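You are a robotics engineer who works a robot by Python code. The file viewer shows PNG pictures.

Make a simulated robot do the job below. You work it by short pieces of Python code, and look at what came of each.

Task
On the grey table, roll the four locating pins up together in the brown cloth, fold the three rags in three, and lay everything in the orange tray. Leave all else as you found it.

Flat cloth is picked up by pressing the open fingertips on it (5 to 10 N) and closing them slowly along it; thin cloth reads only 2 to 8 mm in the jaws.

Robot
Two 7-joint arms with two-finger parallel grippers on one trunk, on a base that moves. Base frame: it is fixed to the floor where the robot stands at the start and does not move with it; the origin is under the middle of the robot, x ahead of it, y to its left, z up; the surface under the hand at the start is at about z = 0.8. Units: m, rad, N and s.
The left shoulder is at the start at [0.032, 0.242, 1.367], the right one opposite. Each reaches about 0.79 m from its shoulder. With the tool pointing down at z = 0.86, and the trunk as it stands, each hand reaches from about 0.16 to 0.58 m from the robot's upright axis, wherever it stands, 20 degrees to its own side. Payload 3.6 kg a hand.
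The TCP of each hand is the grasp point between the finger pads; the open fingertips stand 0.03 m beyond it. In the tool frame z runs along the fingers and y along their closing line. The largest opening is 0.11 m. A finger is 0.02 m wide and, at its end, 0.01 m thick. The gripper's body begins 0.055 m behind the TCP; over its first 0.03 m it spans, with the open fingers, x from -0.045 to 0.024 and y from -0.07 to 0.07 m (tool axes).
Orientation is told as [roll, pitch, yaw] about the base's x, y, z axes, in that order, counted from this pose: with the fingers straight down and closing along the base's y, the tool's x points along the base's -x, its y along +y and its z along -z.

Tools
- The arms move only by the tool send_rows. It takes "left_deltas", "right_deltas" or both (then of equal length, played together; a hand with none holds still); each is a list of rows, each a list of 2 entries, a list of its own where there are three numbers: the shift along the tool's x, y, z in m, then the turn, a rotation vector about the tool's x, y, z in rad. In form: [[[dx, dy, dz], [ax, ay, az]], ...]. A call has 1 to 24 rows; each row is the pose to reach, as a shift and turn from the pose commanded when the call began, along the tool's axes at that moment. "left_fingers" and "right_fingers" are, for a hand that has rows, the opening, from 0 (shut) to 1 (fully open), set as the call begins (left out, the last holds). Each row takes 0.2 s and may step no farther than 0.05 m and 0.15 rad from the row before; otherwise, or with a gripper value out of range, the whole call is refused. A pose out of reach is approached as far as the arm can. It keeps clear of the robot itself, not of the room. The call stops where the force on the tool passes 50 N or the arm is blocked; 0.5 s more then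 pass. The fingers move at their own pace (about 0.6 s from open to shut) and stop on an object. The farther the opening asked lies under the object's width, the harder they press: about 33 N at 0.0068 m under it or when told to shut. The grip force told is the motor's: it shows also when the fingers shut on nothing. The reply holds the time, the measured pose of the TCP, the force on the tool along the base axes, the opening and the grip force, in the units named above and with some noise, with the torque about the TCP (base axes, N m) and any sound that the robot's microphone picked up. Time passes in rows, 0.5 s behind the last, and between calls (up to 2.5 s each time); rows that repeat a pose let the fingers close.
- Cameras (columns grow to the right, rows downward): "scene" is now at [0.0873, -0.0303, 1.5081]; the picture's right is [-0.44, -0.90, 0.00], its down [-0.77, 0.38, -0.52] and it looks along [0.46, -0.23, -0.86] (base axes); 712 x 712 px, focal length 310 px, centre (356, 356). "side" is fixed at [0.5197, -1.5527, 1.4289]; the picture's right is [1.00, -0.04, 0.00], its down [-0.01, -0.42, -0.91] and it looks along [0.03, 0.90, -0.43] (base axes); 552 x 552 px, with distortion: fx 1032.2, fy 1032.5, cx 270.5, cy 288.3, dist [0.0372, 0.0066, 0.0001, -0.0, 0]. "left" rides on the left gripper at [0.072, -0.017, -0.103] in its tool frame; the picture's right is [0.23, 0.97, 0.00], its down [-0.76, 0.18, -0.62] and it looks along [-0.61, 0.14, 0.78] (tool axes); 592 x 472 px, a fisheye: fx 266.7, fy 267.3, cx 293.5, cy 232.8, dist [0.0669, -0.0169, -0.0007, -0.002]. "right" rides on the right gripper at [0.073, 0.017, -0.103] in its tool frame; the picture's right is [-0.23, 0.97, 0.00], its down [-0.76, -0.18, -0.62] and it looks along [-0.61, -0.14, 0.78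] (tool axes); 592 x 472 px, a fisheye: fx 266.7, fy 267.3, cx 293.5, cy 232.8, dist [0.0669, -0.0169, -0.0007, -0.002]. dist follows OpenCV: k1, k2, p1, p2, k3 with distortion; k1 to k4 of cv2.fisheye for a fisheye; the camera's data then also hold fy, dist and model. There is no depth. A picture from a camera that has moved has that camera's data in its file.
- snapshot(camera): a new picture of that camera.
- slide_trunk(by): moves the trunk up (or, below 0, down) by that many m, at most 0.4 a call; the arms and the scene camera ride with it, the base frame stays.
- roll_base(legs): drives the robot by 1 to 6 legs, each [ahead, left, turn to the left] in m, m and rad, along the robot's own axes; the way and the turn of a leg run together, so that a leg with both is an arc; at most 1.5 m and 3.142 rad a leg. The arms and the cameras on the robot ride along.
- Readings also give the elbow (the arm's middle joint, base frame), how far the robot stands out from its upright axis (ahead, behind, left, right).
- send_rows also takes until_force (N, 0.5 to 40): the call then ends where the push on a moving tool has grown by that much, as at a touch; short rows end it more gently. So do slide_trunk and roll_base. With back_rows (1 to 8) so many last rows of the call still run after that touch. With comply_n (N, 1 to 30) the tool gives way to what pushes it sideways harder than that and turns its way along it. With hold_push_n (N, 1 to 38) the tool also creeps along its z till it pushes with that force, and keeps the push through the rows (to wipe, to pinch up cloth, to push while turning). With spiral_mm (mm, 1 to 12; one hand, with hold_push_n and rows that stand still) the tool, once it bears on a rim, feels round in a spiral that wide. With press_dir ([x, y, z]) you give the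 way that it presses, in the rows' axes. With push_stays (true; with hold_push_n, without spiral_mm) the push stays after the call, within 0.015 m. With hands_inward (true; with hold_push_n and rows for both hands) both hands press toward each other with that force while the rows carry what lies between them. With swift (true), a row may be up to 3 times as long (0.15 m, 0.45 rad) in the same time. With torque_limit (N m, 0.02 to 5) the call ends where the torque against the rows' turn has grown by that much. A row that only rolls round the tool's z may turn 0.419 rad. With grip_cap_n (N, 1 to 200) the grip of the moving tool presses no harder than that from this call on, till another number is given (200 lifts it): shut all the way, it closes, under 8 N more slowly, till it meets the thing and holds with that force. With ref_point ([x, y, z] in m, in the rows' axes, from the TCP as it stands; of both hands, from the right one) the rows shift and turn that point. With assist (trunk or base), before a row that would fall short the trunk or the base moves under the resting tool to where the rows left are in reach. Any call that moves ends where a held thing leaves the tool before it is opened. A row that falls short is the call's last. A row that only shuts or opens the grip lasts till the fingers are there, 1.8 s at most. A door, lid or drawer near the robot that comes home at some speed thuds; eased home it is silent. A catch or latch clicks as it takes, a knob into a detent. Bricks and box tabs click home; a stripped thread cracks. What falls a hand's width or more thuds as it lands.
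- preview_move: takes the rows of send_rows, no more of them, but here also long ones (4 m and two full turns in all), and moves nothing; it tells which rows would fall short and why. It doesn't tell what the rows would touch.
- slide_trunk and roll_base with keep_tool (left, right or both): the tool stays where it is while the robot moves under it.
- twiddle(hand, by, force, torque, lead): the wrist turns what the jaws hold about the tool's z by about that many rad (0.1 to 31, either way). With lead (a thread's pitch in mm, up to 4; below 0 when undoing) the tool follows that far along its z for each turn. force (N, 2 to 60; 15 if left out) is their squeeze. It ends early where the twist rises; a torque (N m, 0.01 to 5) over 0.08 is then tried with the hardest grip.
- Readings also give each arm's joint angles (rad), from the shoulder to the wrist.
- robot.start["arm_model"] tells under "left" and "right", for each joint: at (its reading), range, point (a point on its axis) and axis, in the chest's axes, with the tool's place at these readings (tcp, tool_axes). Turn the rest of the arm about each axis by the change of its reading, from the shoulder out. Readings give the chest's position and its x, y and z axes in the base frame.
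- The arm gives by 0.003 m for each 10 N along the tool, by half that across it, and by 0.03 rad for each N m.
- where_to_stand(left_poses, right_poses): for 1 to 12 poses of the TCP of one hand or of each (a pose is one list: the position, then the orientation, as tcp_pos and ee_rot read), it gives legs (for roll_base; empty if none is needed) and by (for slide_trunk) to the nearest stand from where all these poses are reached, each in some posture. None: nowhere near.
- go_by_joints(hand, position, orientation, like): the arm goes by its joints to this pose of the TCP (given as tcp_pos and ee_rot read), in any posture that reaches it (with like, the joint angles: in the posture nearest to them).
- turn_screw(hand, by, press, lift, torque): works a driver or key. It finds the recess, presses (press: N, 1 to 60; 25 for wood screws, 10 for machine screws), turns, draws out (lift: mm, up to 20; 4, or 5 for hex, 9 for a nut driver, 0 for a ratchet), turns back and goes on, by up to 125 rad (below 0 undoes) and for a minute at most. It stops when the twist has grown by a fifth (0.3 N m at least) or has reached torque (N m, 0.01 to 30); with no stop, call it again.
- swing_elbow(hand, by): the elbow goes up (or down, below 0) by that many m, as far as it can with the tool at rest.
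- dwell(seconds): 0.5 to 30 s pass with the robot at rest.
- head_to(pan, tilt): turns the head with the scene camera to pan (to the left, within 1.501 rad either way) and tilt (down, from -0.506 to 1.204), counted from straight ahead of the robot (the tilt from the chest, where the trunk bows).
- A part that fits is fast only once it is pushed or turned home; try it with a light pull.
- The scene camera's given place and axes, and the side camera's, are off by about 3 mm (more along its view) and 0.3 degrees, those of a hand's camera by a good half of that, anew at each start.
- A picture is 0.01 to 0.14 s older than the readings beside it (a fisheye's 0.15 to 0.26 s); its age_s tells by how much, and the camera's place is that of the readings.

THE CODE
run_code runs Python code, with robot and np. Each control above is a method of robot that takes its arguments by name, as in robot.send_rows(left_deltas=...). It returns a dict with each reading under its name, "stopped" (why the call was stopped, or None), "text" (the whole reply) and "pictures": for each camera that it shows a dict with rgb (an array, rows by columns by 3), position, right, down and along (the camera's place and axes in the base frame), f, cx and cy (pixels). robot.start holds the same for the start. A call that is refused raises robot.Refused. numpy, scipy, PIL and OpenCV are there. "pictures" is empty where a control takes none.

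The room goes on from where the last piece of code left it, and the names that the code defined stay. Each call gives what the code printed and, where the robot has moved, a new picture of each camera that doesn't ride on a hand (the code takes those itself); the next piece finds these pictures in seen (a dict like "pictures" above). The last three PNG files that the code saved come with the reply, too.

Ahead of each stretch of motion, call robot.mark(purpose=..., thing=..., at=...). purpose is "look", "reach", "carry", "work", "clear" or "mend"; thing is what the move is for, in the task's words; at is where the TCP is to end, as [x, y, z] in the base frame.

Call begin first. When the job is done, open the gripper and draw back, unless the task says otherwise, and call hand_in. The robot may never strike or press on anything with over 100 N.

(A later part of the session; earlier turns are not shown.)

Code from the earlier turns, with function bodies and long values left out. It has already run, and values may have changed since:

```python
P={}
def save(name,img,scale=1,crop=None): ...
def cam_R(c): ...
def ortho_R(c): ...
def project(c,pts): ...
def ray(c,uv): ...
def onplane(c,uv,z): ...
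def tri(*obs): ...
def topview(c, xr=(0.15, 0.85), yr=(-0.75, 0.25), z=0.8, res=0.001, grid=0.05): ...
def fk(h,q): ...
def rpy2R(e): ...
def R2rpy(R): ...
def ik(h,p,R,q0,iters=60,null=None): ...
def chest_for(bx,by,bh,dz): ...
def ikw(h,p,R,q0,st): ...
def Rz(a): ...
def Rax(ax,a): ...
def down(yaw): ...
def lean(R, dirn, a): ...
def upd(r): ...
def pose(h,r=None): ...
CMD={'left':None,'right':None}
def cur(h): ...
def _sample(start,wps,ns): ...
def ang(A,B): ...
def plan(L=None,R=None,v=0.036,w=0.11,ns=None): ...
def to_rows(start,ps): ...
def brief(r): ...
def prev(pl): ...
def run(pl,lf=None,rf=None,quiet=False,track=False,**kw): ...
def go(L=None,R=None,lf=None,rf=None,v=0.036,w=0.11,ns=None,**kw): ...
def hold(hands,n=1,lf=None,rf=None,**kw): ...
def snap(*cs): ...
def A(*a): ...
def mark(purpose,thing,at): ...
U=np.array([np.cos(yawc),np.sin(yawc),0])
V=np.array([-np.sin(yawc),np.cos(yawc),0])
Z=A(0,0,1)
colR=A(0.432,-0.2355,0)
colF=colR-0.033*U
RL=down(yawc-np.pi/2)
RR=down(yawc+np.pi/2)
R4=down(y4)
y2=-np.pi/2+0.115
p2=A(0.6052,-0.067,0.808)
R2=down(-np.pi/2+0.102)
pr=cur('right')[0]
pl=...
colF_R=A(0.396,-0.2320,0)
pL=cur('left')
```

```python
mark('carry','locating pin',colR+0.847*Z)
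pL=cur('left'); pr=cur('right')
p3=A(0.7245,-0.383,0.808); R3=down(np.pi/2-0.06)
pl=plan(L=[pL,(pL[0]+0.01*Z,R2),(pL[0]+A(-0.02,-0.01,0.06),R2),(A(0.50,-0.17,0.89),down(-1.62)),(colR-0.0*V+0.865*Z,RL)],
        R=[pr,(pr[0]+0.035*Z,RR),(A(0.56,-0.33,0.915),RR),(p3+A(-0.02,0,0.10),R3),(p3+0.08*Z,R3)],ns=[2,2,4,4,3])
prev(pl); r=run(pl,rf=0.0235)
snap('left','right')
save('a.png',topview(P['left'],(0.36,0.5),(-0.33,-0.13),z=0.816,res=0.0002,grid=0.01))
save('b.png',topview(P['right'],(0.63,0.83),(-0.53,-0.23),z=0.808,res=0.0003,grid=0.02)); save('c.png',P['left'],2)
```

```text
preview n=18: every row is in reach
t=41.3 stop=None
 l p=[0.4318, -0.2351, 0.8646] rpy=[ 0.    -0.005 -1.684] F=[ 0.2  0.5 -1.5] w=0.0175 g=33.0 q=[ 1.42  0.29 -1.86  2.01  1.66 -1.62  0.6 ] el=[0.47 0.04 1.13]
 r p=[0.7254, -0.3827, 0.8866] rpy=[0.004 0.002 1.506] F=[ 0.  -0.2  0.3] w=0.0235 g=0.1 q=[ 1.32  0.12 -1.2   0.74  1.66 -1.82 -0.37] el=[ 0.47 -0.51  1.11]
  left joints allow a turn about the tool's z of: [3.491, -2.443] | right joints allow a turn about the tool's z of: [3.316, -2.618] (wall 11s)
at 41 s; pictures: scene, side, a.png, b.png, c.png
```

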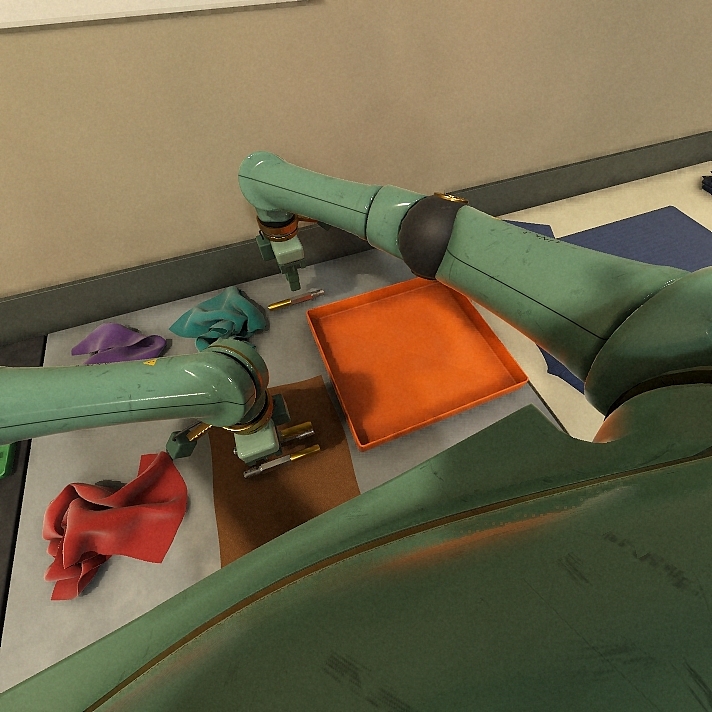

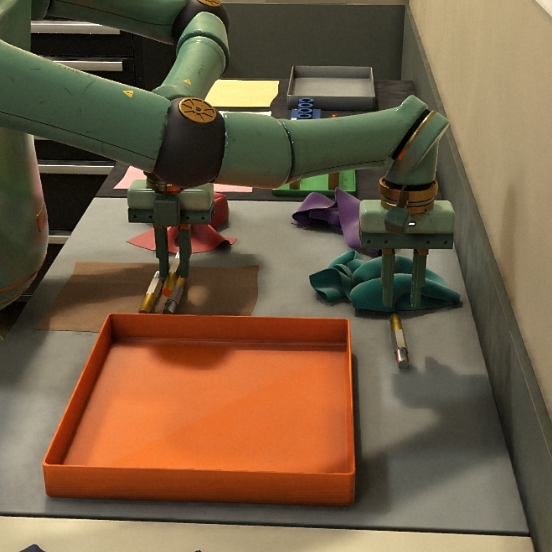

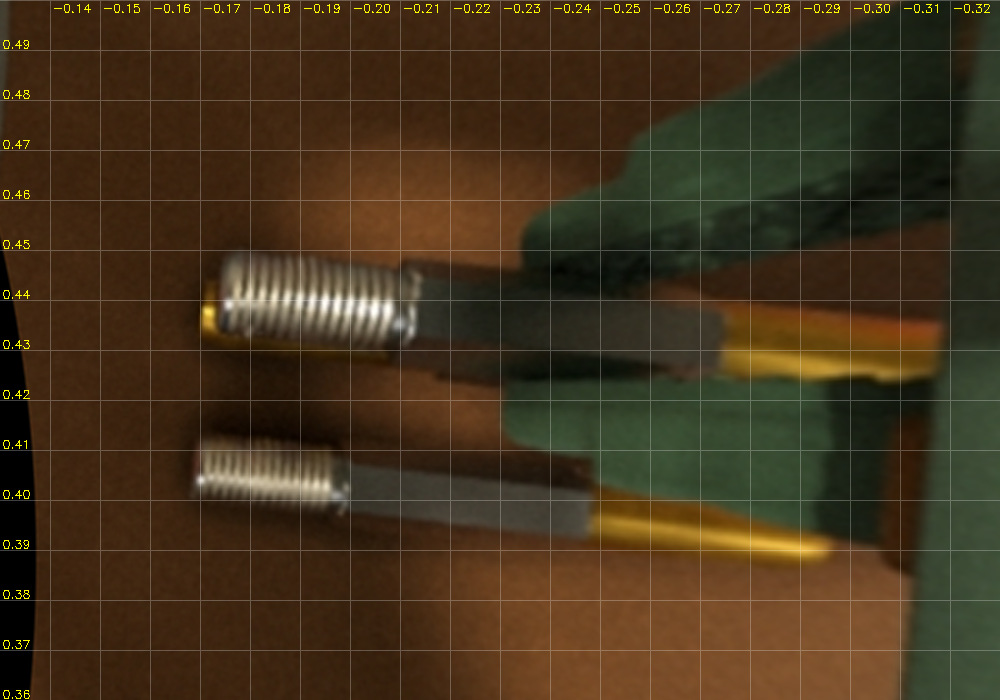

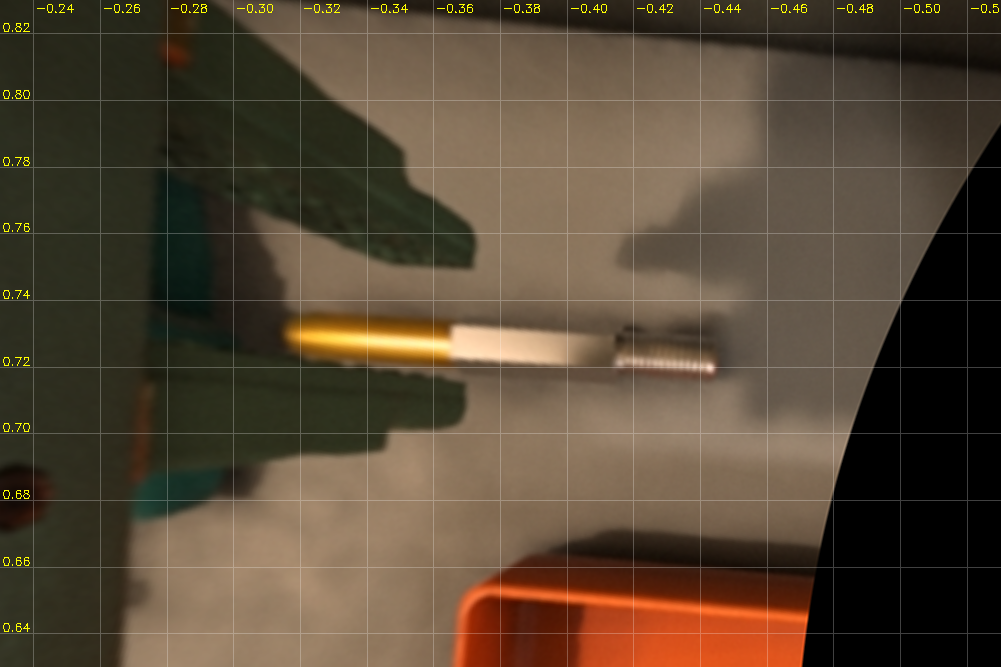

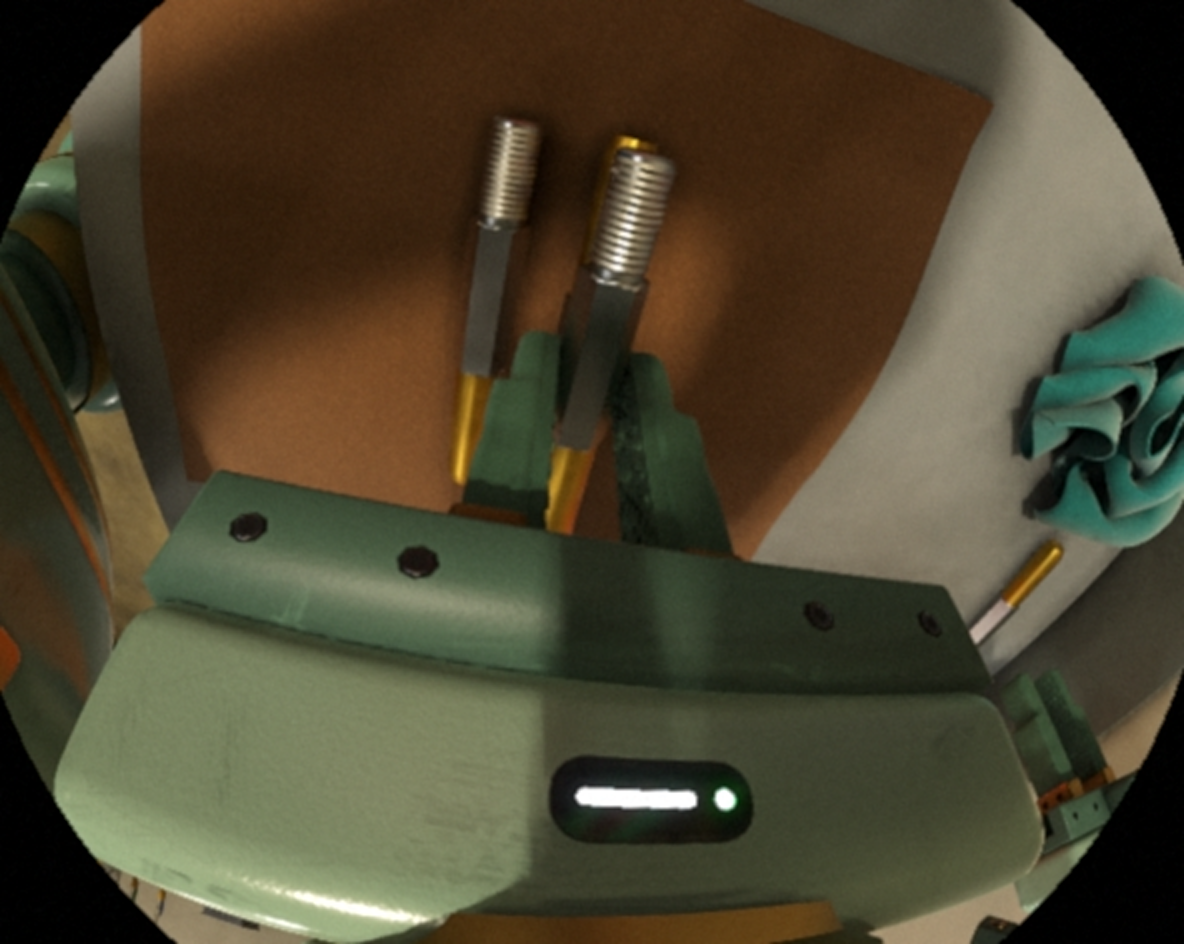

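```python
p3=A(0.7255,-0.381,0.808); R3=down(np.pi/2-0.055)
r=go(L=[(colR+0.858*Z,RL),(colR+0.851*Z,RL)],R=[(p3+0.045*Z,R3),(p3+0.0225*Z,R3)],rf=0.036,ns=[2,3])
r=go(L=[(colR+0.840*Z,RL)],ns=[5],until_force=2.5)
```

```text
t=42.8 stop=None
 l p=[0.4316, -0.2345, 0.8503] rpy=[ 0.002  0.    -1.686] F=[ 0.2  0.4 -1.7] w=0.0175 g=33.4 q=[ 1.4   0.29 -1.88  1.98  1.62 -1.61  0.59] el=[0.47 0.04 1.12]
 r p=[0.7252, -0.3808, 0.8307] rpy=[ 0.002 -0.002  1.52 ] F=[-0.1 -0.1  0.2] w=0.0355 g=0.0 q=[ 1.26  0.02 -1.21  0.5   1.55 -1.62 -0.58] el=[ 0.46 -0.48  1.1 ]
  left joints allow a turn about the tool's z of: [3.491, -2.443] | right joints allow a turn about the tool's z of: [3.491, -2.443] (wall 2s)
t=44.0 stop=stopped in row 4 (left hand): the force on the tool changed by as much as was asked; the commanded pose now lies on the row's line, as far along as the tool got
 l p=[0.4323, -0.235, 0.8479] rpy=[ 0.002  0.    -1.686] F=[ 0.2  0.4 -1.5] w=0.0175 g=33.1 q=[ 1.39  0.28 -1.88  1.98  1.61 -1.6   0.58] el=[0.47 0.04 1.12]
 r p=[0.7252, -0.381, 0.831] rpy=[ 0.002 -0.002  1.522] F=[ 0.  -0.3  0.1] w=0.0355 g=0.0 q=[ 1.27  0.02 -1.21  0.5   1.55 -1.62 -0.58] el=[ 0.46 -0.48  1.1 ]
  left joints allow a turn about the tool's z of: [3.491, -2.443] | stopped in row 4 (left hand): the force on the tool changed by as much as was asked; the commanded pose now lies on the row's line, as far along as the tool got (wall 5s)
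at 44 s; pictures: scene, side
```

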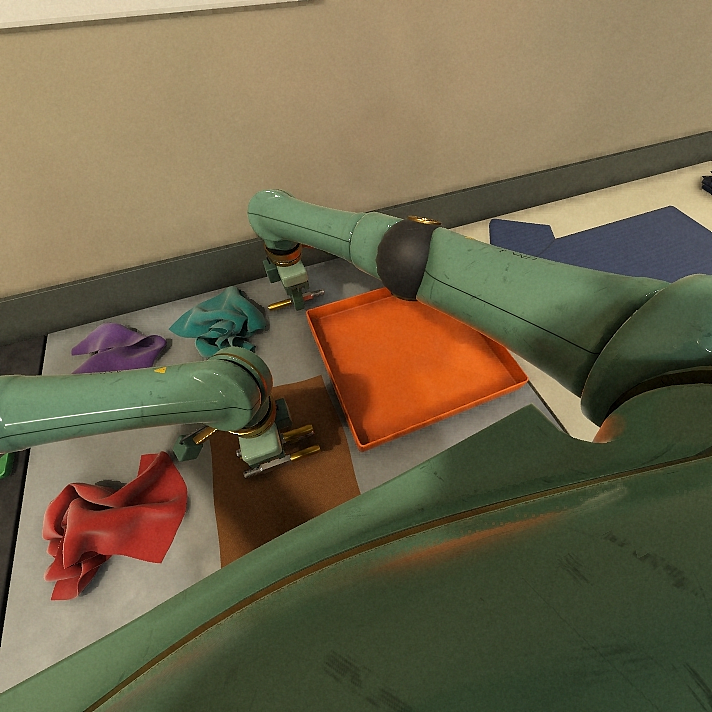

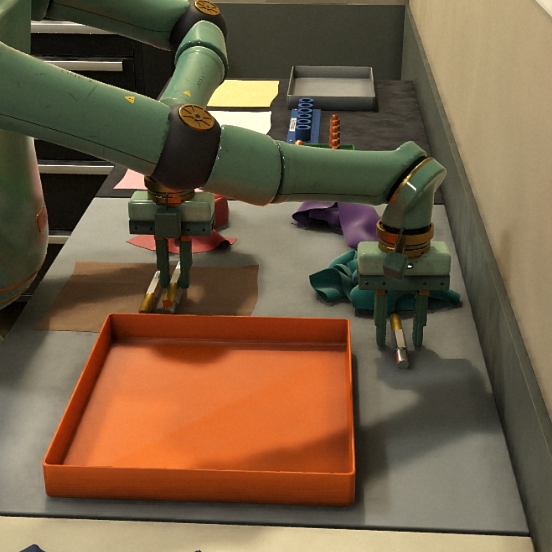

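```python
mark('carry','locating pin',colF_R+0.85*Z)
pL=cur('left'); pr=cur('right')
r=go(L=[pL],R=[pr],lf=0.03,rf=0.0,ns=[3])
pl=plan(L=[(pL[0]+0.03*Z,RL),(A(0.49,-0.13,0.92),RL),(A(0.53,-0.07,0.92),RL),(A(0.535,-0.06,0.92),RL)],
        R=[(pr[0]+A(-0.004,0,0.04),R3),(A(0.62,-0.35,0.915),R3),(colF_R+A(0.04,-0.015,0.90),RR),(colF_R+0.868*Z,RR)],ns=[2,4,6,3])
prev(pl); r=run(pl)
snap('left','right')
save('a.png',topview(P['right'],(0.36,0.5),(-0.33,-0.13),z=0.816,res=0.0002,grid=0.01))
save('b.png',P['right'],2); save('c.png',P['left'],2)
```

```text
t=45.0 stop=None
 l p=[0.4317, -0.235, 0.8476] rpy=[ 0.002  0.    -1.686] F=[0.  0.4 0. ] w=0.0305 g=0.1 q=[ 1.39  0.28 -1.88  1.98  1.61 -1.6   0.58] el=[0.47 0.04 1.12]
 r p=[0.7257, -0.381, 0.8312] rpy=[ 0.002 -0.004  1.52 ] F=[ 0.1 -0.4  0.2] w=0.0175 g=32.8 q=[ 1.27  0.02 -1.21  0.49  1.55 -1.62 -0.59] el=[ 0.46 -0.48  1.1 ]
  left joints allow a turn about the tool's z of: [3.491, -2.443] | right joints allow a turn about the tool's z of: [3.491, -2.443] (wall 4s)
preview n=15: every row is in reach
t=48.9 stop=None
 l p=[0.5346, -0.0601, 0.9196] rpy=[-0.002 -0.002 -1.686] F=[0.2 0.3 0.1] w=0.0305 g=0.0 q=[ 1.56  0.82 -1.76  1.99  1.85 -1.61 -0.01] el=[0.41 0.19 1.18]
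 r p=[0.3957, -0.2349, 0.8691] rpy=[ 0.003 -0.002  1.463] F=[-0.1 -0.2 -1.6] w=0.0175 g=32.6 q=[ 1.15  0.15 -1.64  1.98  1.7  -2.02  1.03] el=[ 0.44 -0.52  1.05]
  left joints allow a turn about the tool's z of: [3.142, -3.142] | right joints allow a turn about the tool's z of: [1.92, -4.014] (wall 7s)
at 49 s; pictures: scene, side, a.png, b.png, c.png
```

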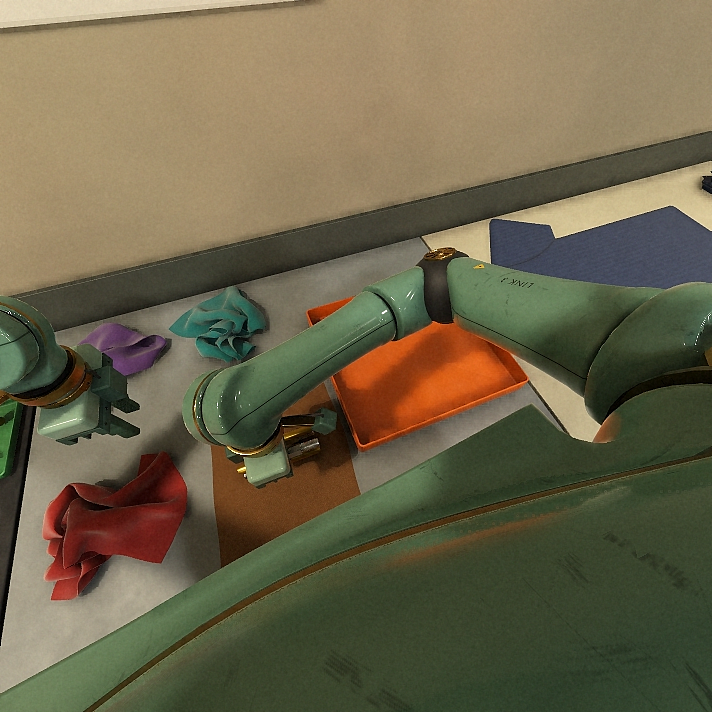

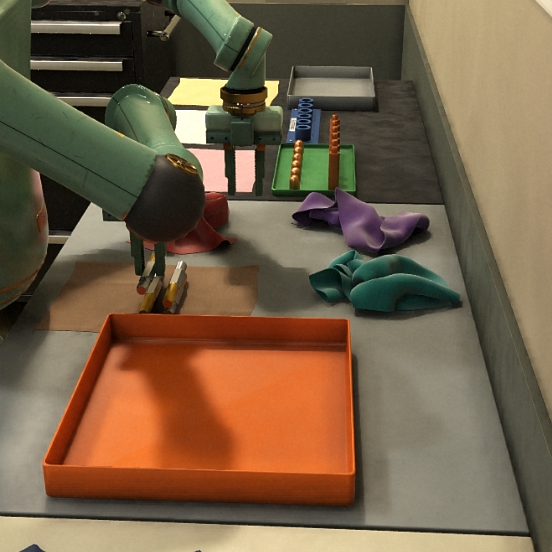

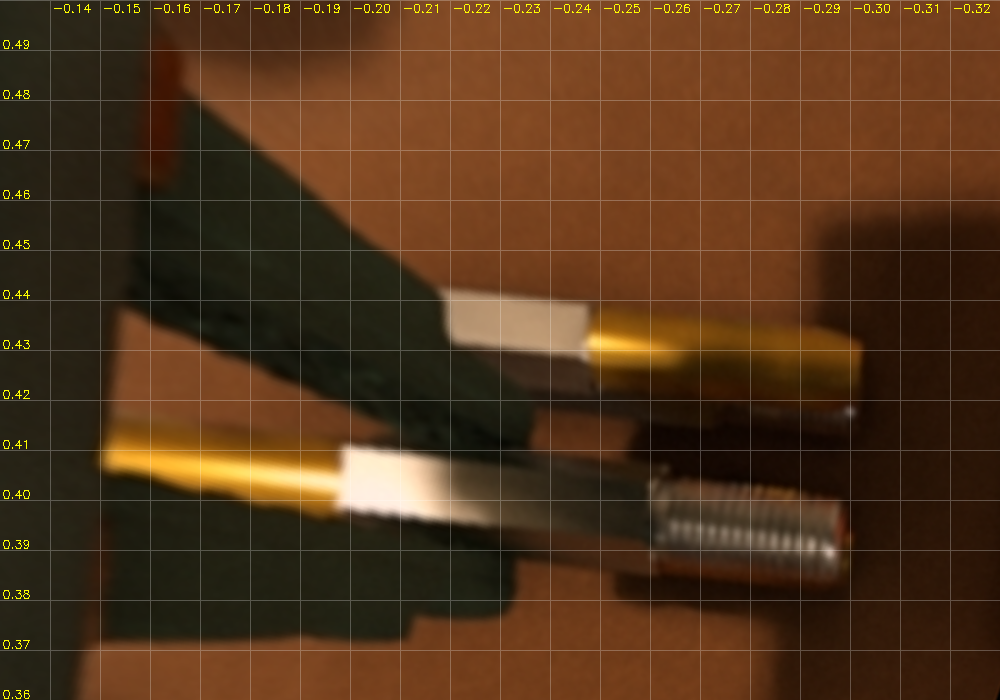

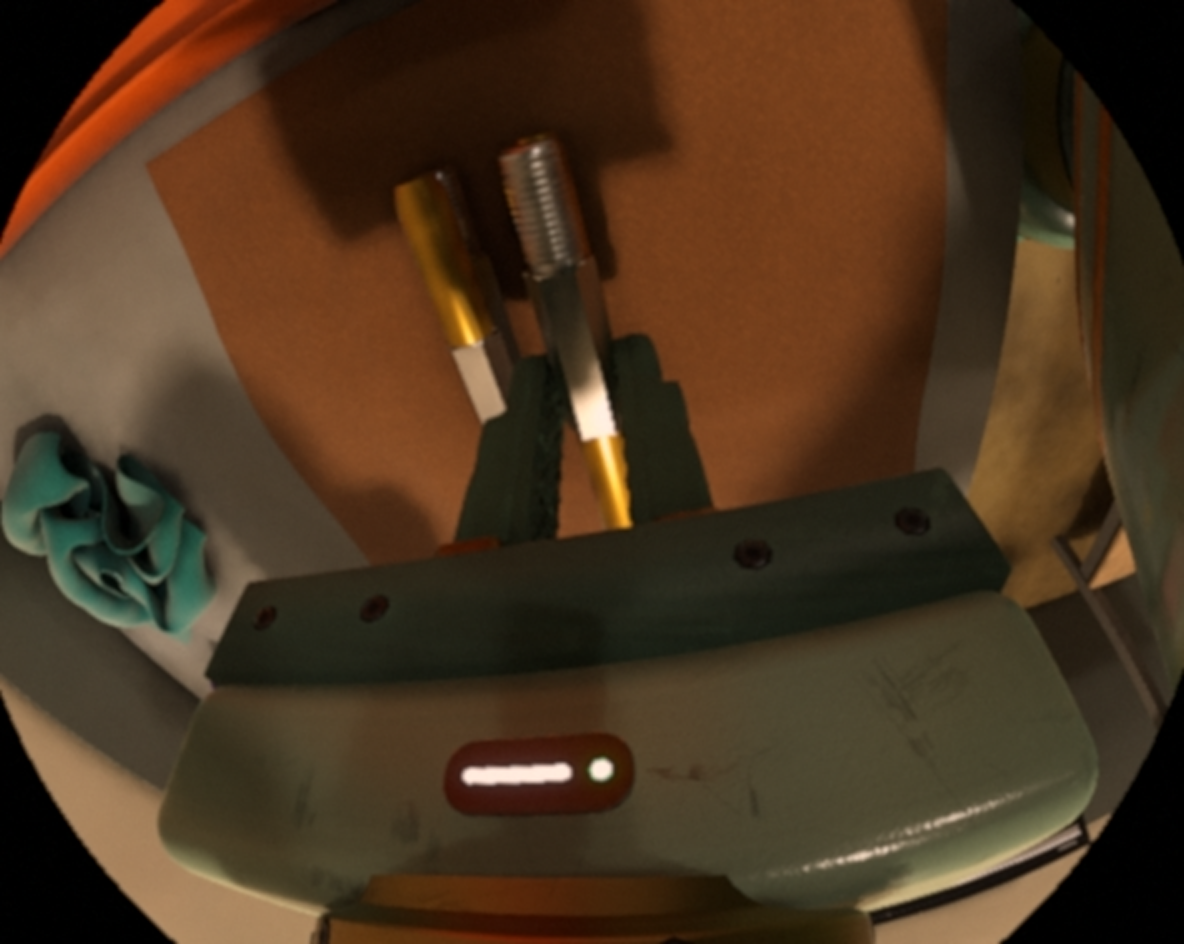

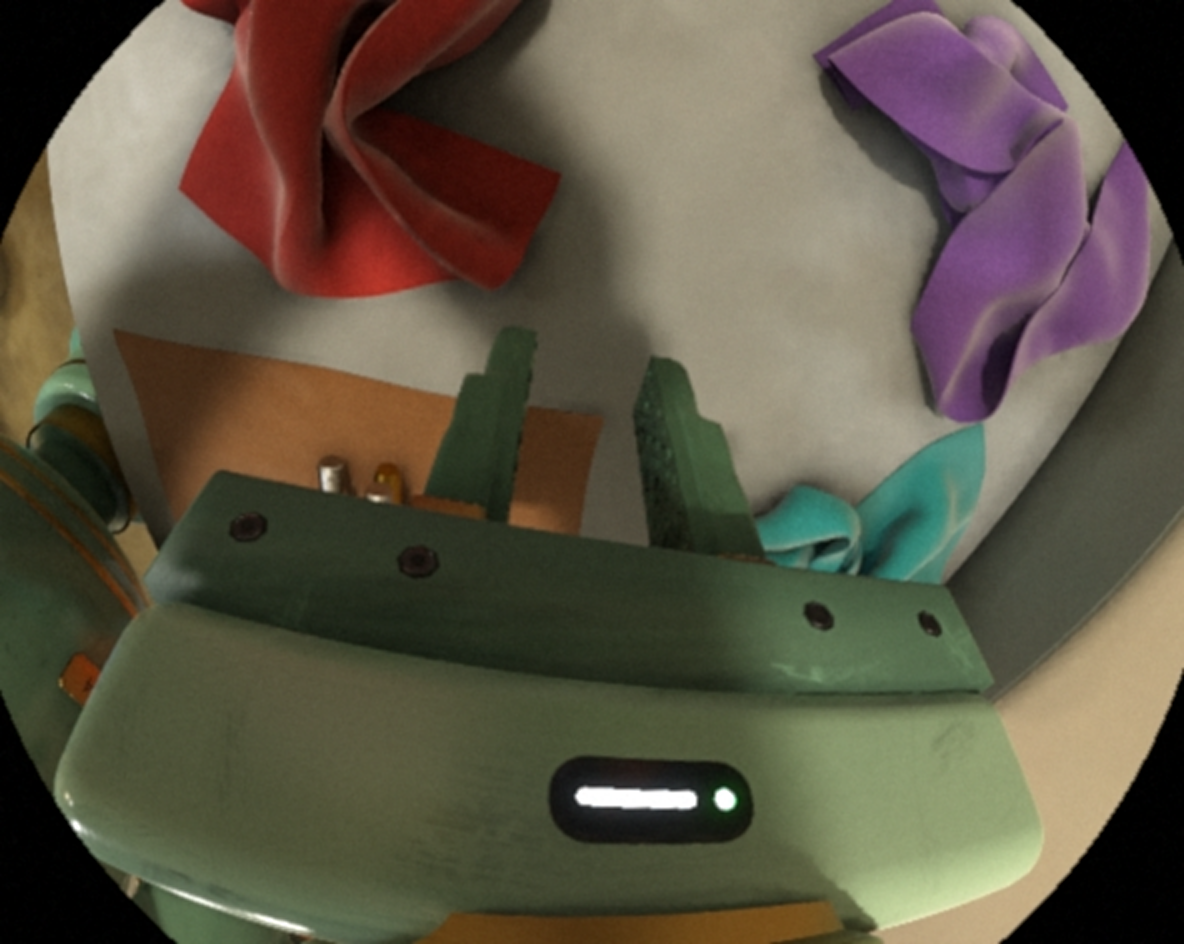

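```python
r=go(R=[(colF_R+0.853*Z,RR)],ns=[3])
r=go(R=[(colF_R+0.842*Z,RR)],ns=[5],until_force=2.5)
if r['stopped']:
    pr=cur('right')
    mid=colF_R+0.0162*U
    r=go(R=[pr,(pr[0]+0.027*Z,RR)],rf=0.0225,ns=[2,3])
snap('right'); save('b.png',P['right'],2)
save('a.png',topview(P['right'],(0.36,0.5),(-0.33,-0.13),z=0.833,res=0.0002,grid=0.01))
```

```text
t=49.9 stop=None
 l p=[0.5346, -0.0602, 0.9197] rpy=[-0.002 -0.002 -1.686] F=[0.1 0.1 0.1] w=0.0305 g=0.0 q=[ 1.56  0.82 -1.76  1.99  1.85 -1.61 -0.01] el=[0.41 0.19 1.18]
 r p=[0.3957, -0.2313, 0.8527] rpy=[-0.004  0.002  1.452] F=[-0.1 -0.1 -1.6] w=0.0175 g=32.8 q=[ 1.12  0.14 -1.65  1.93  1.64 -2.    1.  ] el=[ 0.44 -0.52  1.04]
  right joints allow a turn about the tool's z of: [1.92, -4.014] (wall 2s)
t=51.1 stop=stopped in row 4 (right hand): the force on the tool changed by as much as was asked; the commanded pose now lies on the row's line, as far along as the tool got
 l p=[0.5344, -0.0602, 0.9196] rpy=[-0.002 -0.002 -1.686] F=[0.1 0.3 0.2] w=0.0305 g=0.0 q=[ 1.56  0.82 -1.76  1.99  1.85 -1.61 -0.01] el=[0.41 0.19 1.18]
 r p=[0.3963, -0.2311, 0.8493] rpy=[-0.004  0.002  1.452] F=[-0.1 -0.2 -1.2] w=0.0175 g=33.1 q=[ 1.11  0.14 -1.65  1.92  1.63 -1.99  1.  ] el=[ 0.44 -0.52  1.04]
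  right joints allow a turn about the tool's z of: [1.92, -4.014] | stopped in row 4 (right hand): the force on the tool changed by as much as was asked; the commanded pose now lies on the row's line, as far along as the tool got (wall 5s)
t=52.5 stop=None
 l p=[0.5345, -0.0602, 0.9196] rpy=[-0.002 -0.002 -1.686] F=[0.1 0.3 0.2] w=0.0305 g=0.1 q=[ 1.56  0.82 -1.76  1.99  1.85 -1.61 -0.01] el=[0.41 0.19 1.18]
 r p=[0.3958, -0.2318, 0.8763] rpy=[ 0.003 -0.002  1.461] F=[ 0.  -0.1  0.1] w=0.0226 g=0.0 q=[ 1.18  0.14 -1.64  1.98  1.72 -2.02  1.04] el=[ 0.45 -0.52  1.06]
  right joints allow a turn about the tool's z of: [1.92, -4.189] (wall 4s)
at 53 s; pictures: scene, side, b.png, a.png
```

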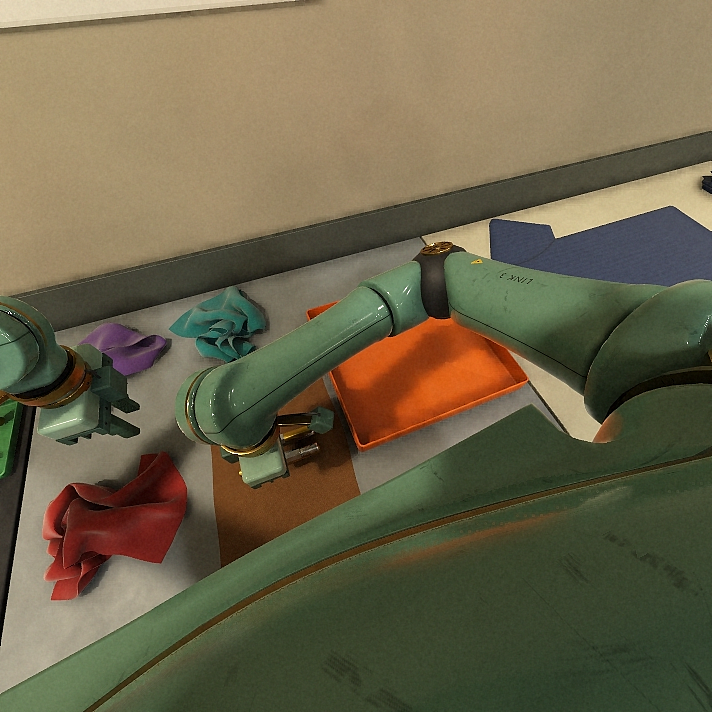

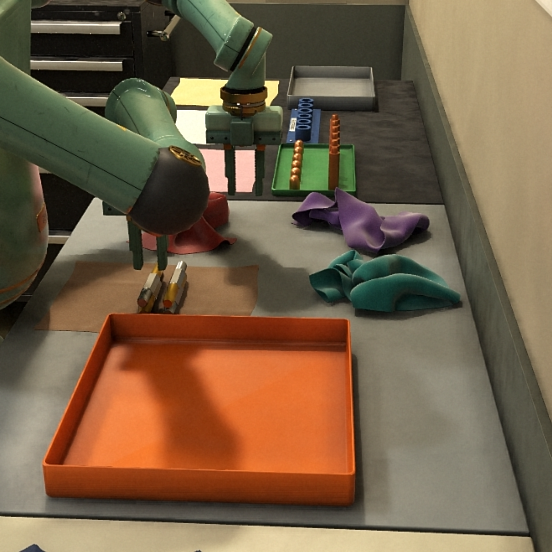

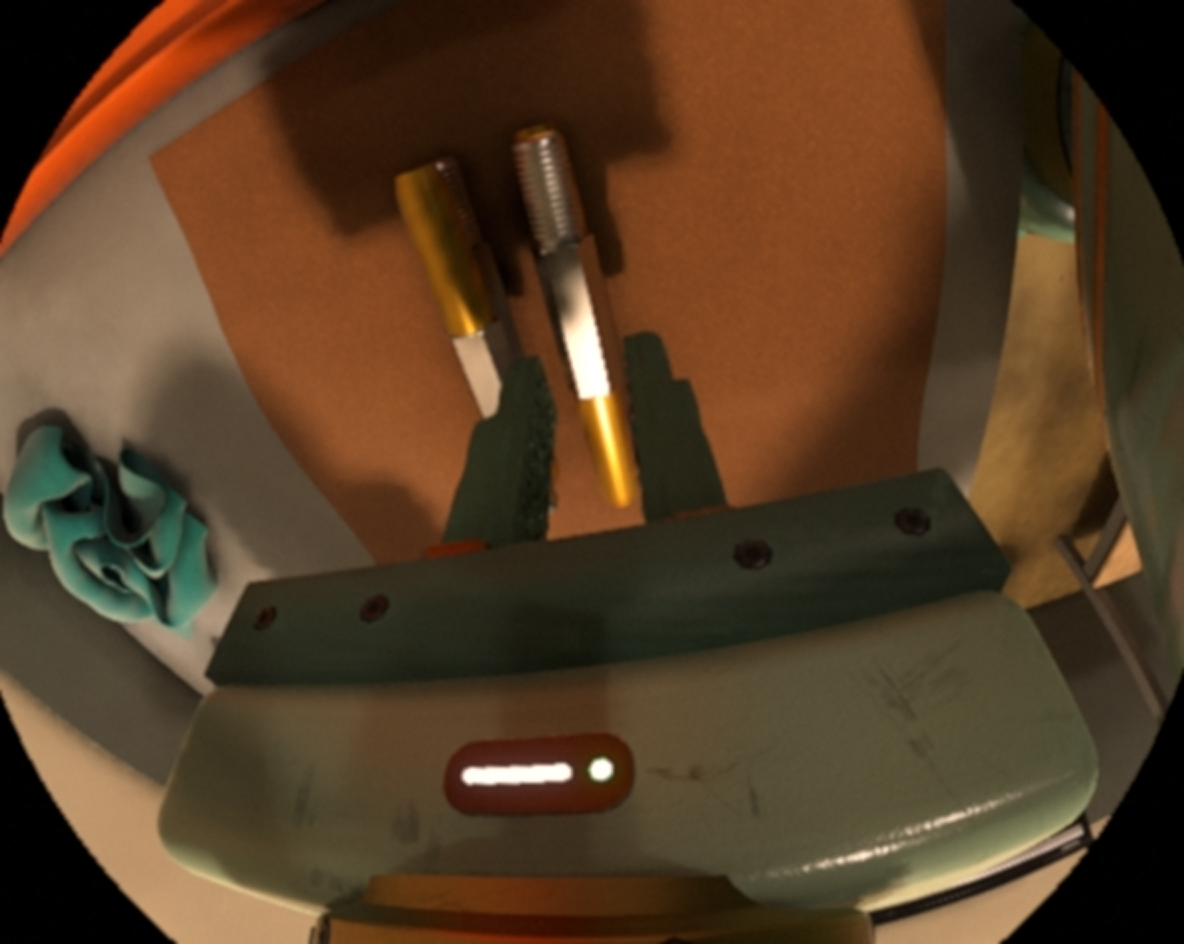

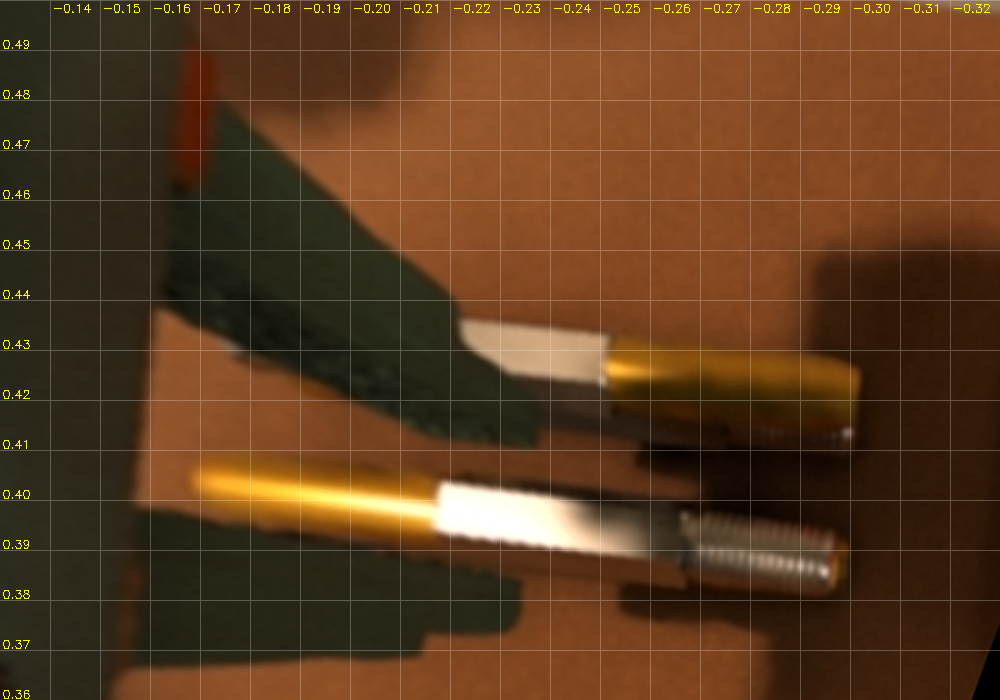

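```python
mark('work','locating pins',(0.413,-0.234,0.836))
mid=A(0.4128,-0.234,0)
r=go(R=[(mid+0.872*Z,RR),(mid+0.8355*Z,RR)],rf=0.068,ns=[3,4])
r=hold(['right'],1,rf=0.0375,grip_cap_n=7)
snap('right'); save('b.png',P['right'],2)
```

```text
t=54.2 stop=None
 l p=[0.5345, -0.0602, 0.9197] rpy=[-0.002 -0.002 -1.686] F=[0.1 0.3 0.2] w=0.0305 g=0.1 q=[ 1.56  0.82 -1.76  1.99  1.85 -1.61 -0.01] el=[0.41 0.19 1.18]
 r p=[0.4125, -0.2345, 0.8356] rpy=[ 0.005 -0.002  1.452] F=[-0.1  0.1  0.2] w=0.0681 g=0.1 q=[ 1.08  0.16 -1.62  1.86  1.59 -1.96  0.89] el=[ 0.43 -0.52  1.03]
  right joints allow a turn about the tool's z of: [2.094, -3.84] (wall 2s)
t=56.9 stop=None
 l p=[0.5345, -0.0601, 0.9197] rpy=[-0.002 -0.002 -1.686] F=[0.1 0.3 0.2] w=0.0305 g=0.0 q=[ 1.56  0.82 -1.76  1.99  1.85 -1.61 -0.01] el=[0.41 0.19 1.18]
 r p=[0.412, -0.2346, 0.8356] rpy=[0.003 0.002 1.456] F=[ 0.4 -0.1  0.2] w=0.0378 g=0.1 q=[ 1.08  0.16 -1.63  1.86  1.59 -1.96  0.9 ] el=[ 0.43 -0.52  1.03]
  right joints allow a turn about the tool's z of: [2.094, -3.84] (wall 13s)
at 57 s; pictures: scene, side, b.png
```

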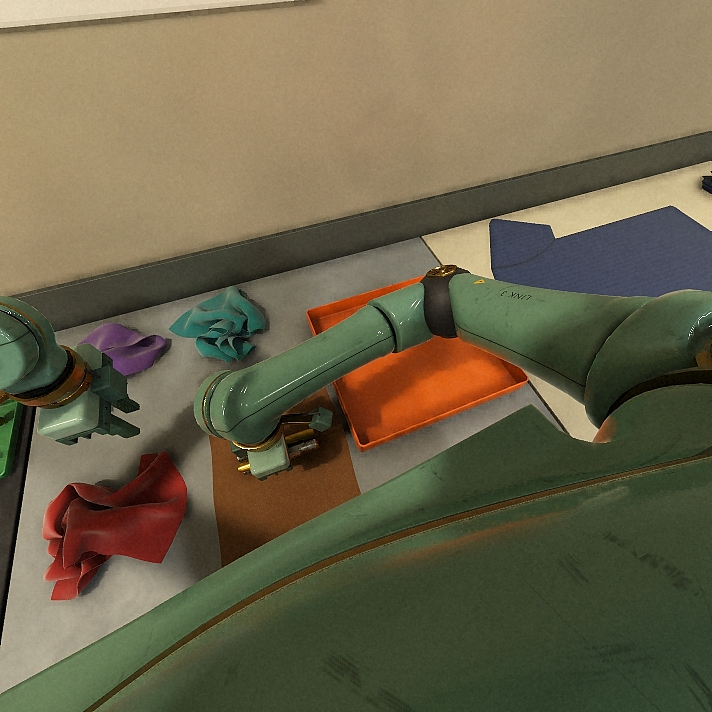

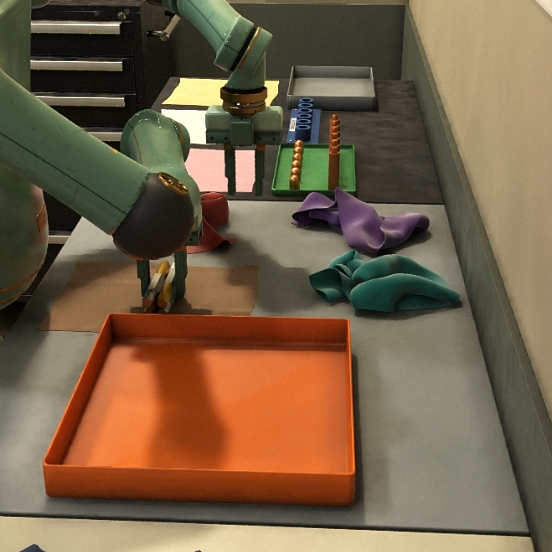

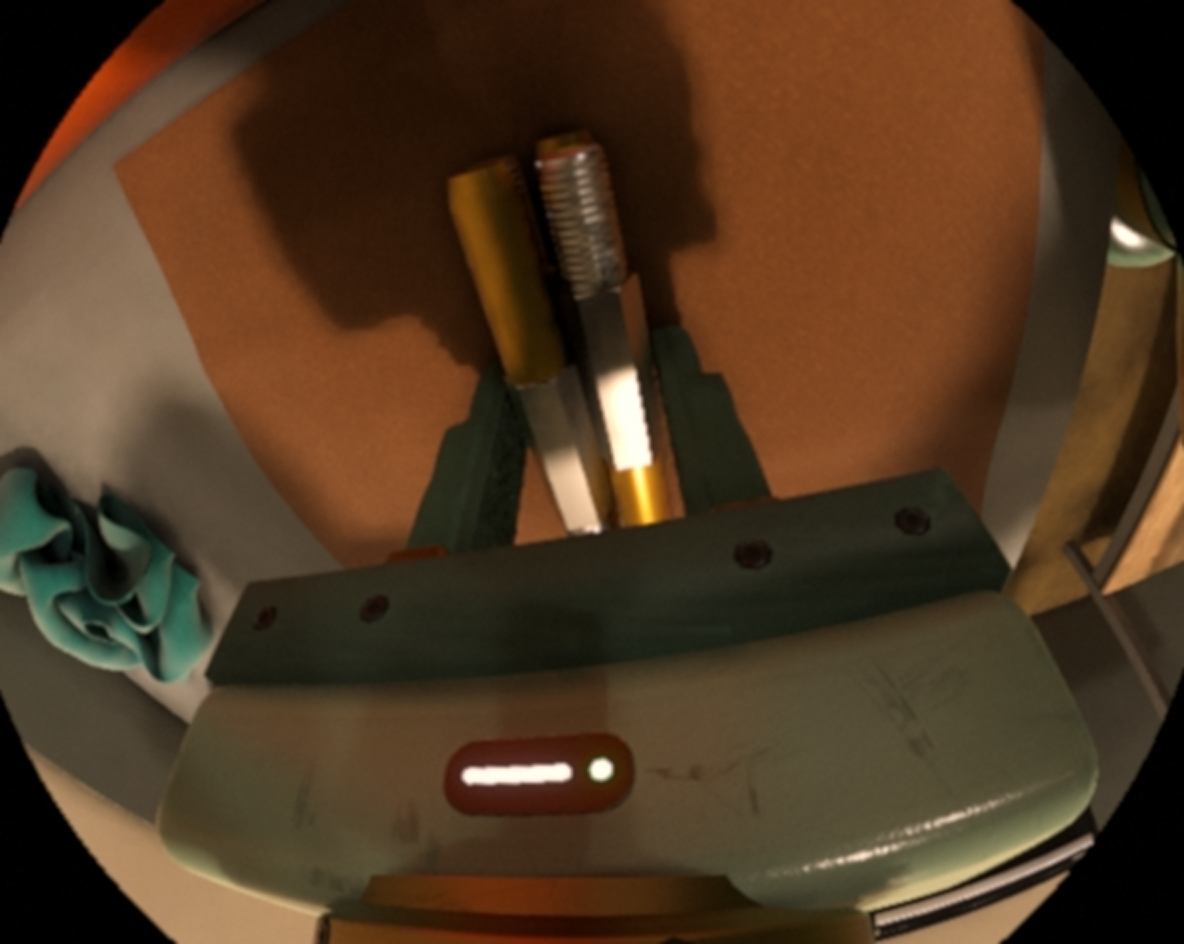

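```python
mark('reach','brown cloth',(0.515,-0.305,0.831))
pr=cur('right')
eL=A(0.533,-0.175,0); eR=A(0.514,-0.307,0)
pl=plan(L=[cur('left'),(A(0.535,-0.075,0.915),RL),(A(0.534,-0.14,0.895),RL),(eL+0.875*Z,RL)],
        R=[pr,(pr[0]+0.05*Z,RR),(A(0.49,-0.295,0.895),RR),(eR+0.875*Z,RR)],ns=[2,3,3,3])
prev(pl); r=run(pl,rf=0.046,grip_cap_n=200)
snap('left','right')
save('a.png',np.hstack([topview(P['left'],(0.36,0.6),(-0.26,-0.08),z=0.801,res=0.0003,grid=0.02),topview(P['right'],(0.36,0.6),(-0.40,-0.22),z=0.801,res=0.0003,grid=0.02)]))
save('b.png',np.hstack([P['left']['rgb'],P['right']['rgb']]),1.5)
```

```text
preview n=11: every row is in reach
t=59.9 stop=None
 l p=[0.532, -0.1759, 0.8748] rpy=[-0.002  0.    -1.686] F=[0.2 0.3 0.1] w=0.0305 g=0.1 q=[ 1.47  0.46 -1.78  1.81  1.76 -1.57  0.19] el=[0.46 0.09 1.14]
 r p=[0.5139, -0.3075, 0.8747] rpy=[0.003 0.002 1.456] F=[-0.1  0.1  0.3] w=0.0458 g=0.1 q=[ 1.18  0.36 -1.45  1.8   1.73 -1.96  0.58] el=[ 0.44 -0.59  1.07]
  left joints allow a turn about the tool's z of: [3.142, -2.793] | right joints allow a turn about the tool's z of: [2.443, -3.665] (wall 6s)
at 60 s; pictures: scene, side, a.png, b.png
```

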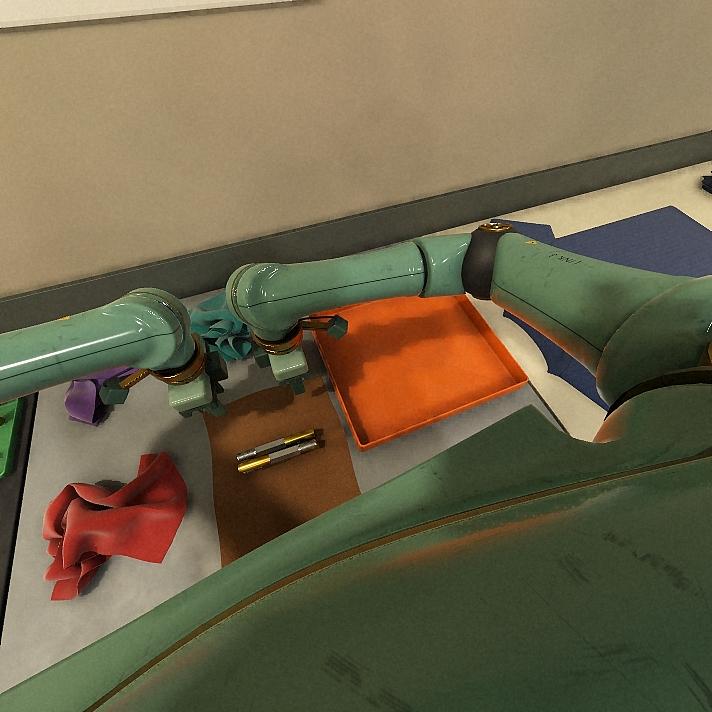

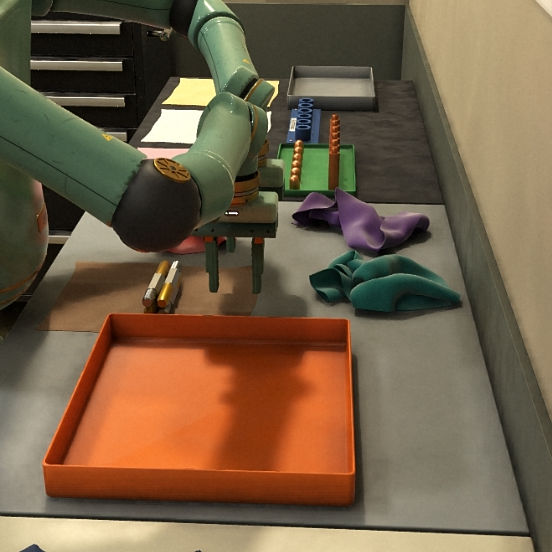

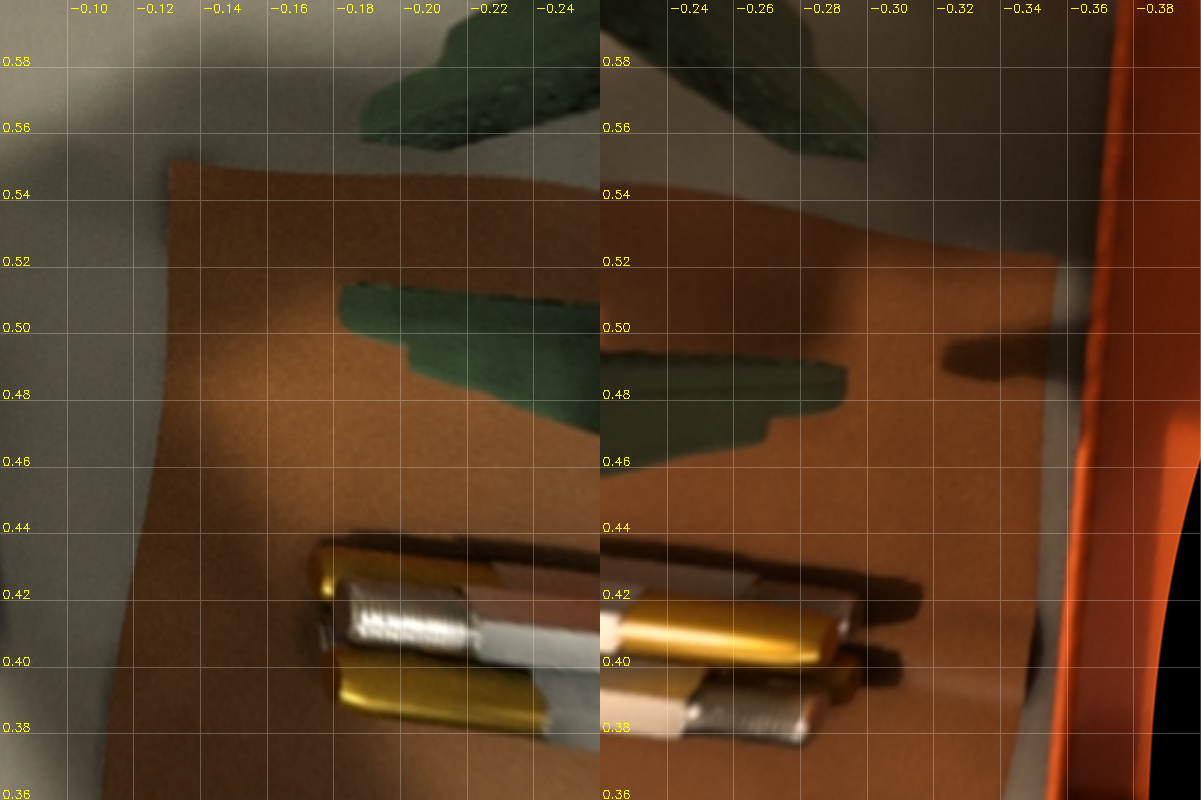

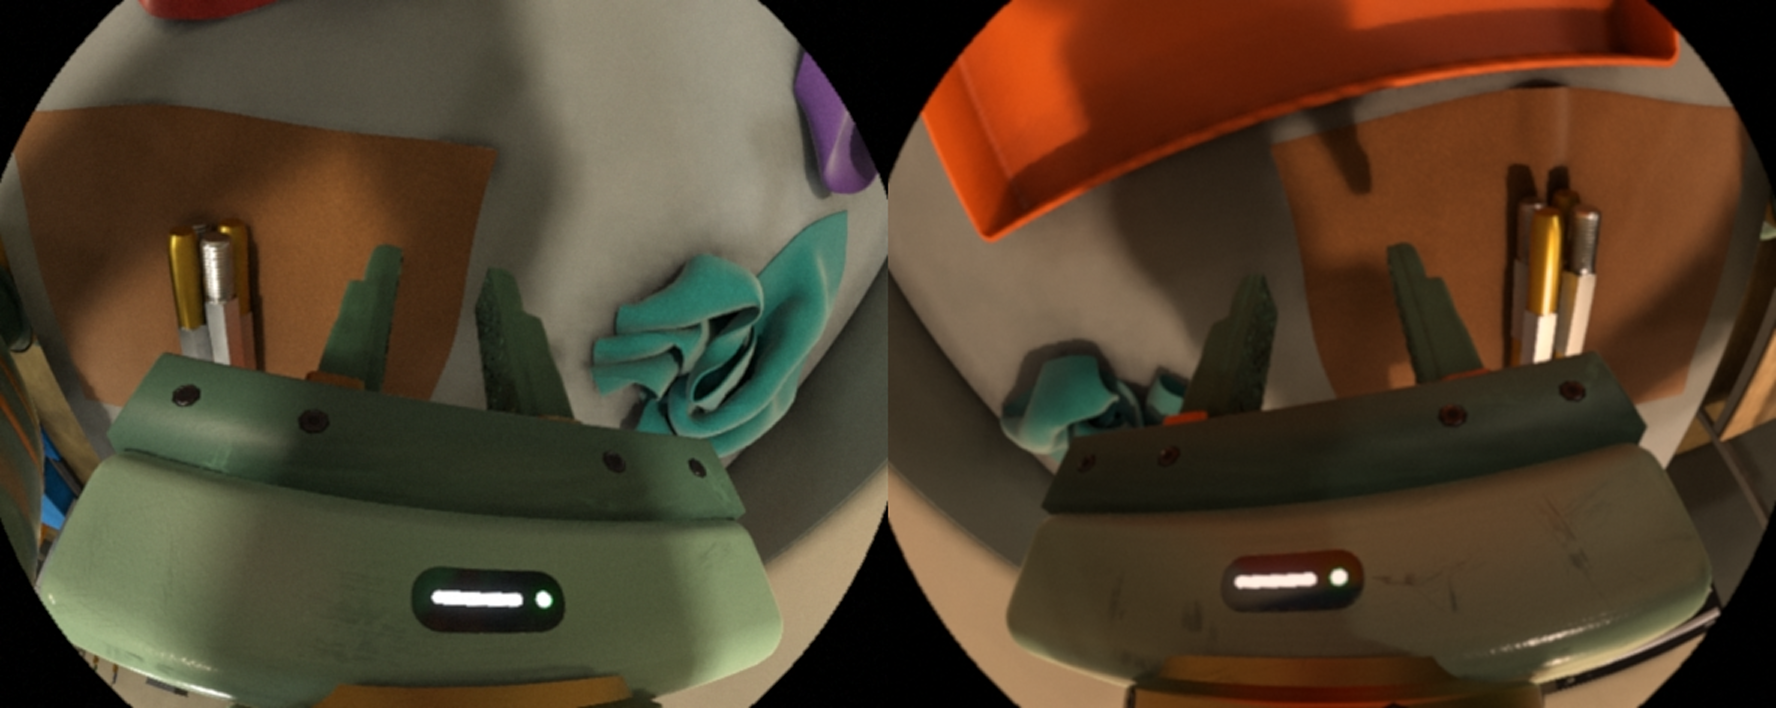

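```python
eL=A(0.528,-0.175,0); eR=A(0.509,-0.307,0)
r=go(L=[(eL+0.834*Z,RL)],R=[(eR+0.835*Z,RR)],rf=0.0305,ns=[4])
r=hold(['left','right'],5,hold_push_n=6)
```

```text
t=61.2 stop=None
 l p=[0.5273, -0.1753, 0.8338] rpy=[ 0.     0.    -1.686] F=[0.  0.2 0.2] w=0.0305 g=0.1 q=[ 1.38  0.44 -1.8   1.75  1.65 -1.52  0.15] el=[0.45 0.09 1.12]
 r p=[0.5088, -0.3075, 0.8343] rpy=[0.003 0.002 1.454] F=[ 0.1 -0.1  0.2] w=0.0308 g=0.2 q=[ 1.09  0.36 -1.47  1.74  1.6  -1.88  0.51] el=[ 0.43 -0.58  1.05]
  left joints allow a turn about the tool's z of: [3.142, -2.793] | right joints allow a turn about the tool's z of: [2.443, -3.491] (wall 1s)
t=62.6 stop=None
 l p=[0.527, -0.1762, 0.8296] rpy=[-0.002 -0.002 -1.684] F=[0.  0.6 6.8] w=0.0299 g=0.2 q=[ 1.37  0.44 -1.8   1.74  1.65 -1.51  0.15] el=[0.45 0.09 1.12]
 r p=[0.5085, -0.3068, 0.8298] rpy=[0.005 0.    1.456] F=[-0.2 -1.3  6.6] w=0.0308 g=0.0 q=[ 1.08  0.35 -1.47  1.73  1.59 -1.87  0.5 ] el=[ 0.42 -0.58  1.04]
  left joints allow a turn about the tool's z of: [3.142, -2.793] | right joints allow a turn about the tool's z of: [2.443, -3.491] (wall 10s)
at 63 s; pictures: scene, side
```

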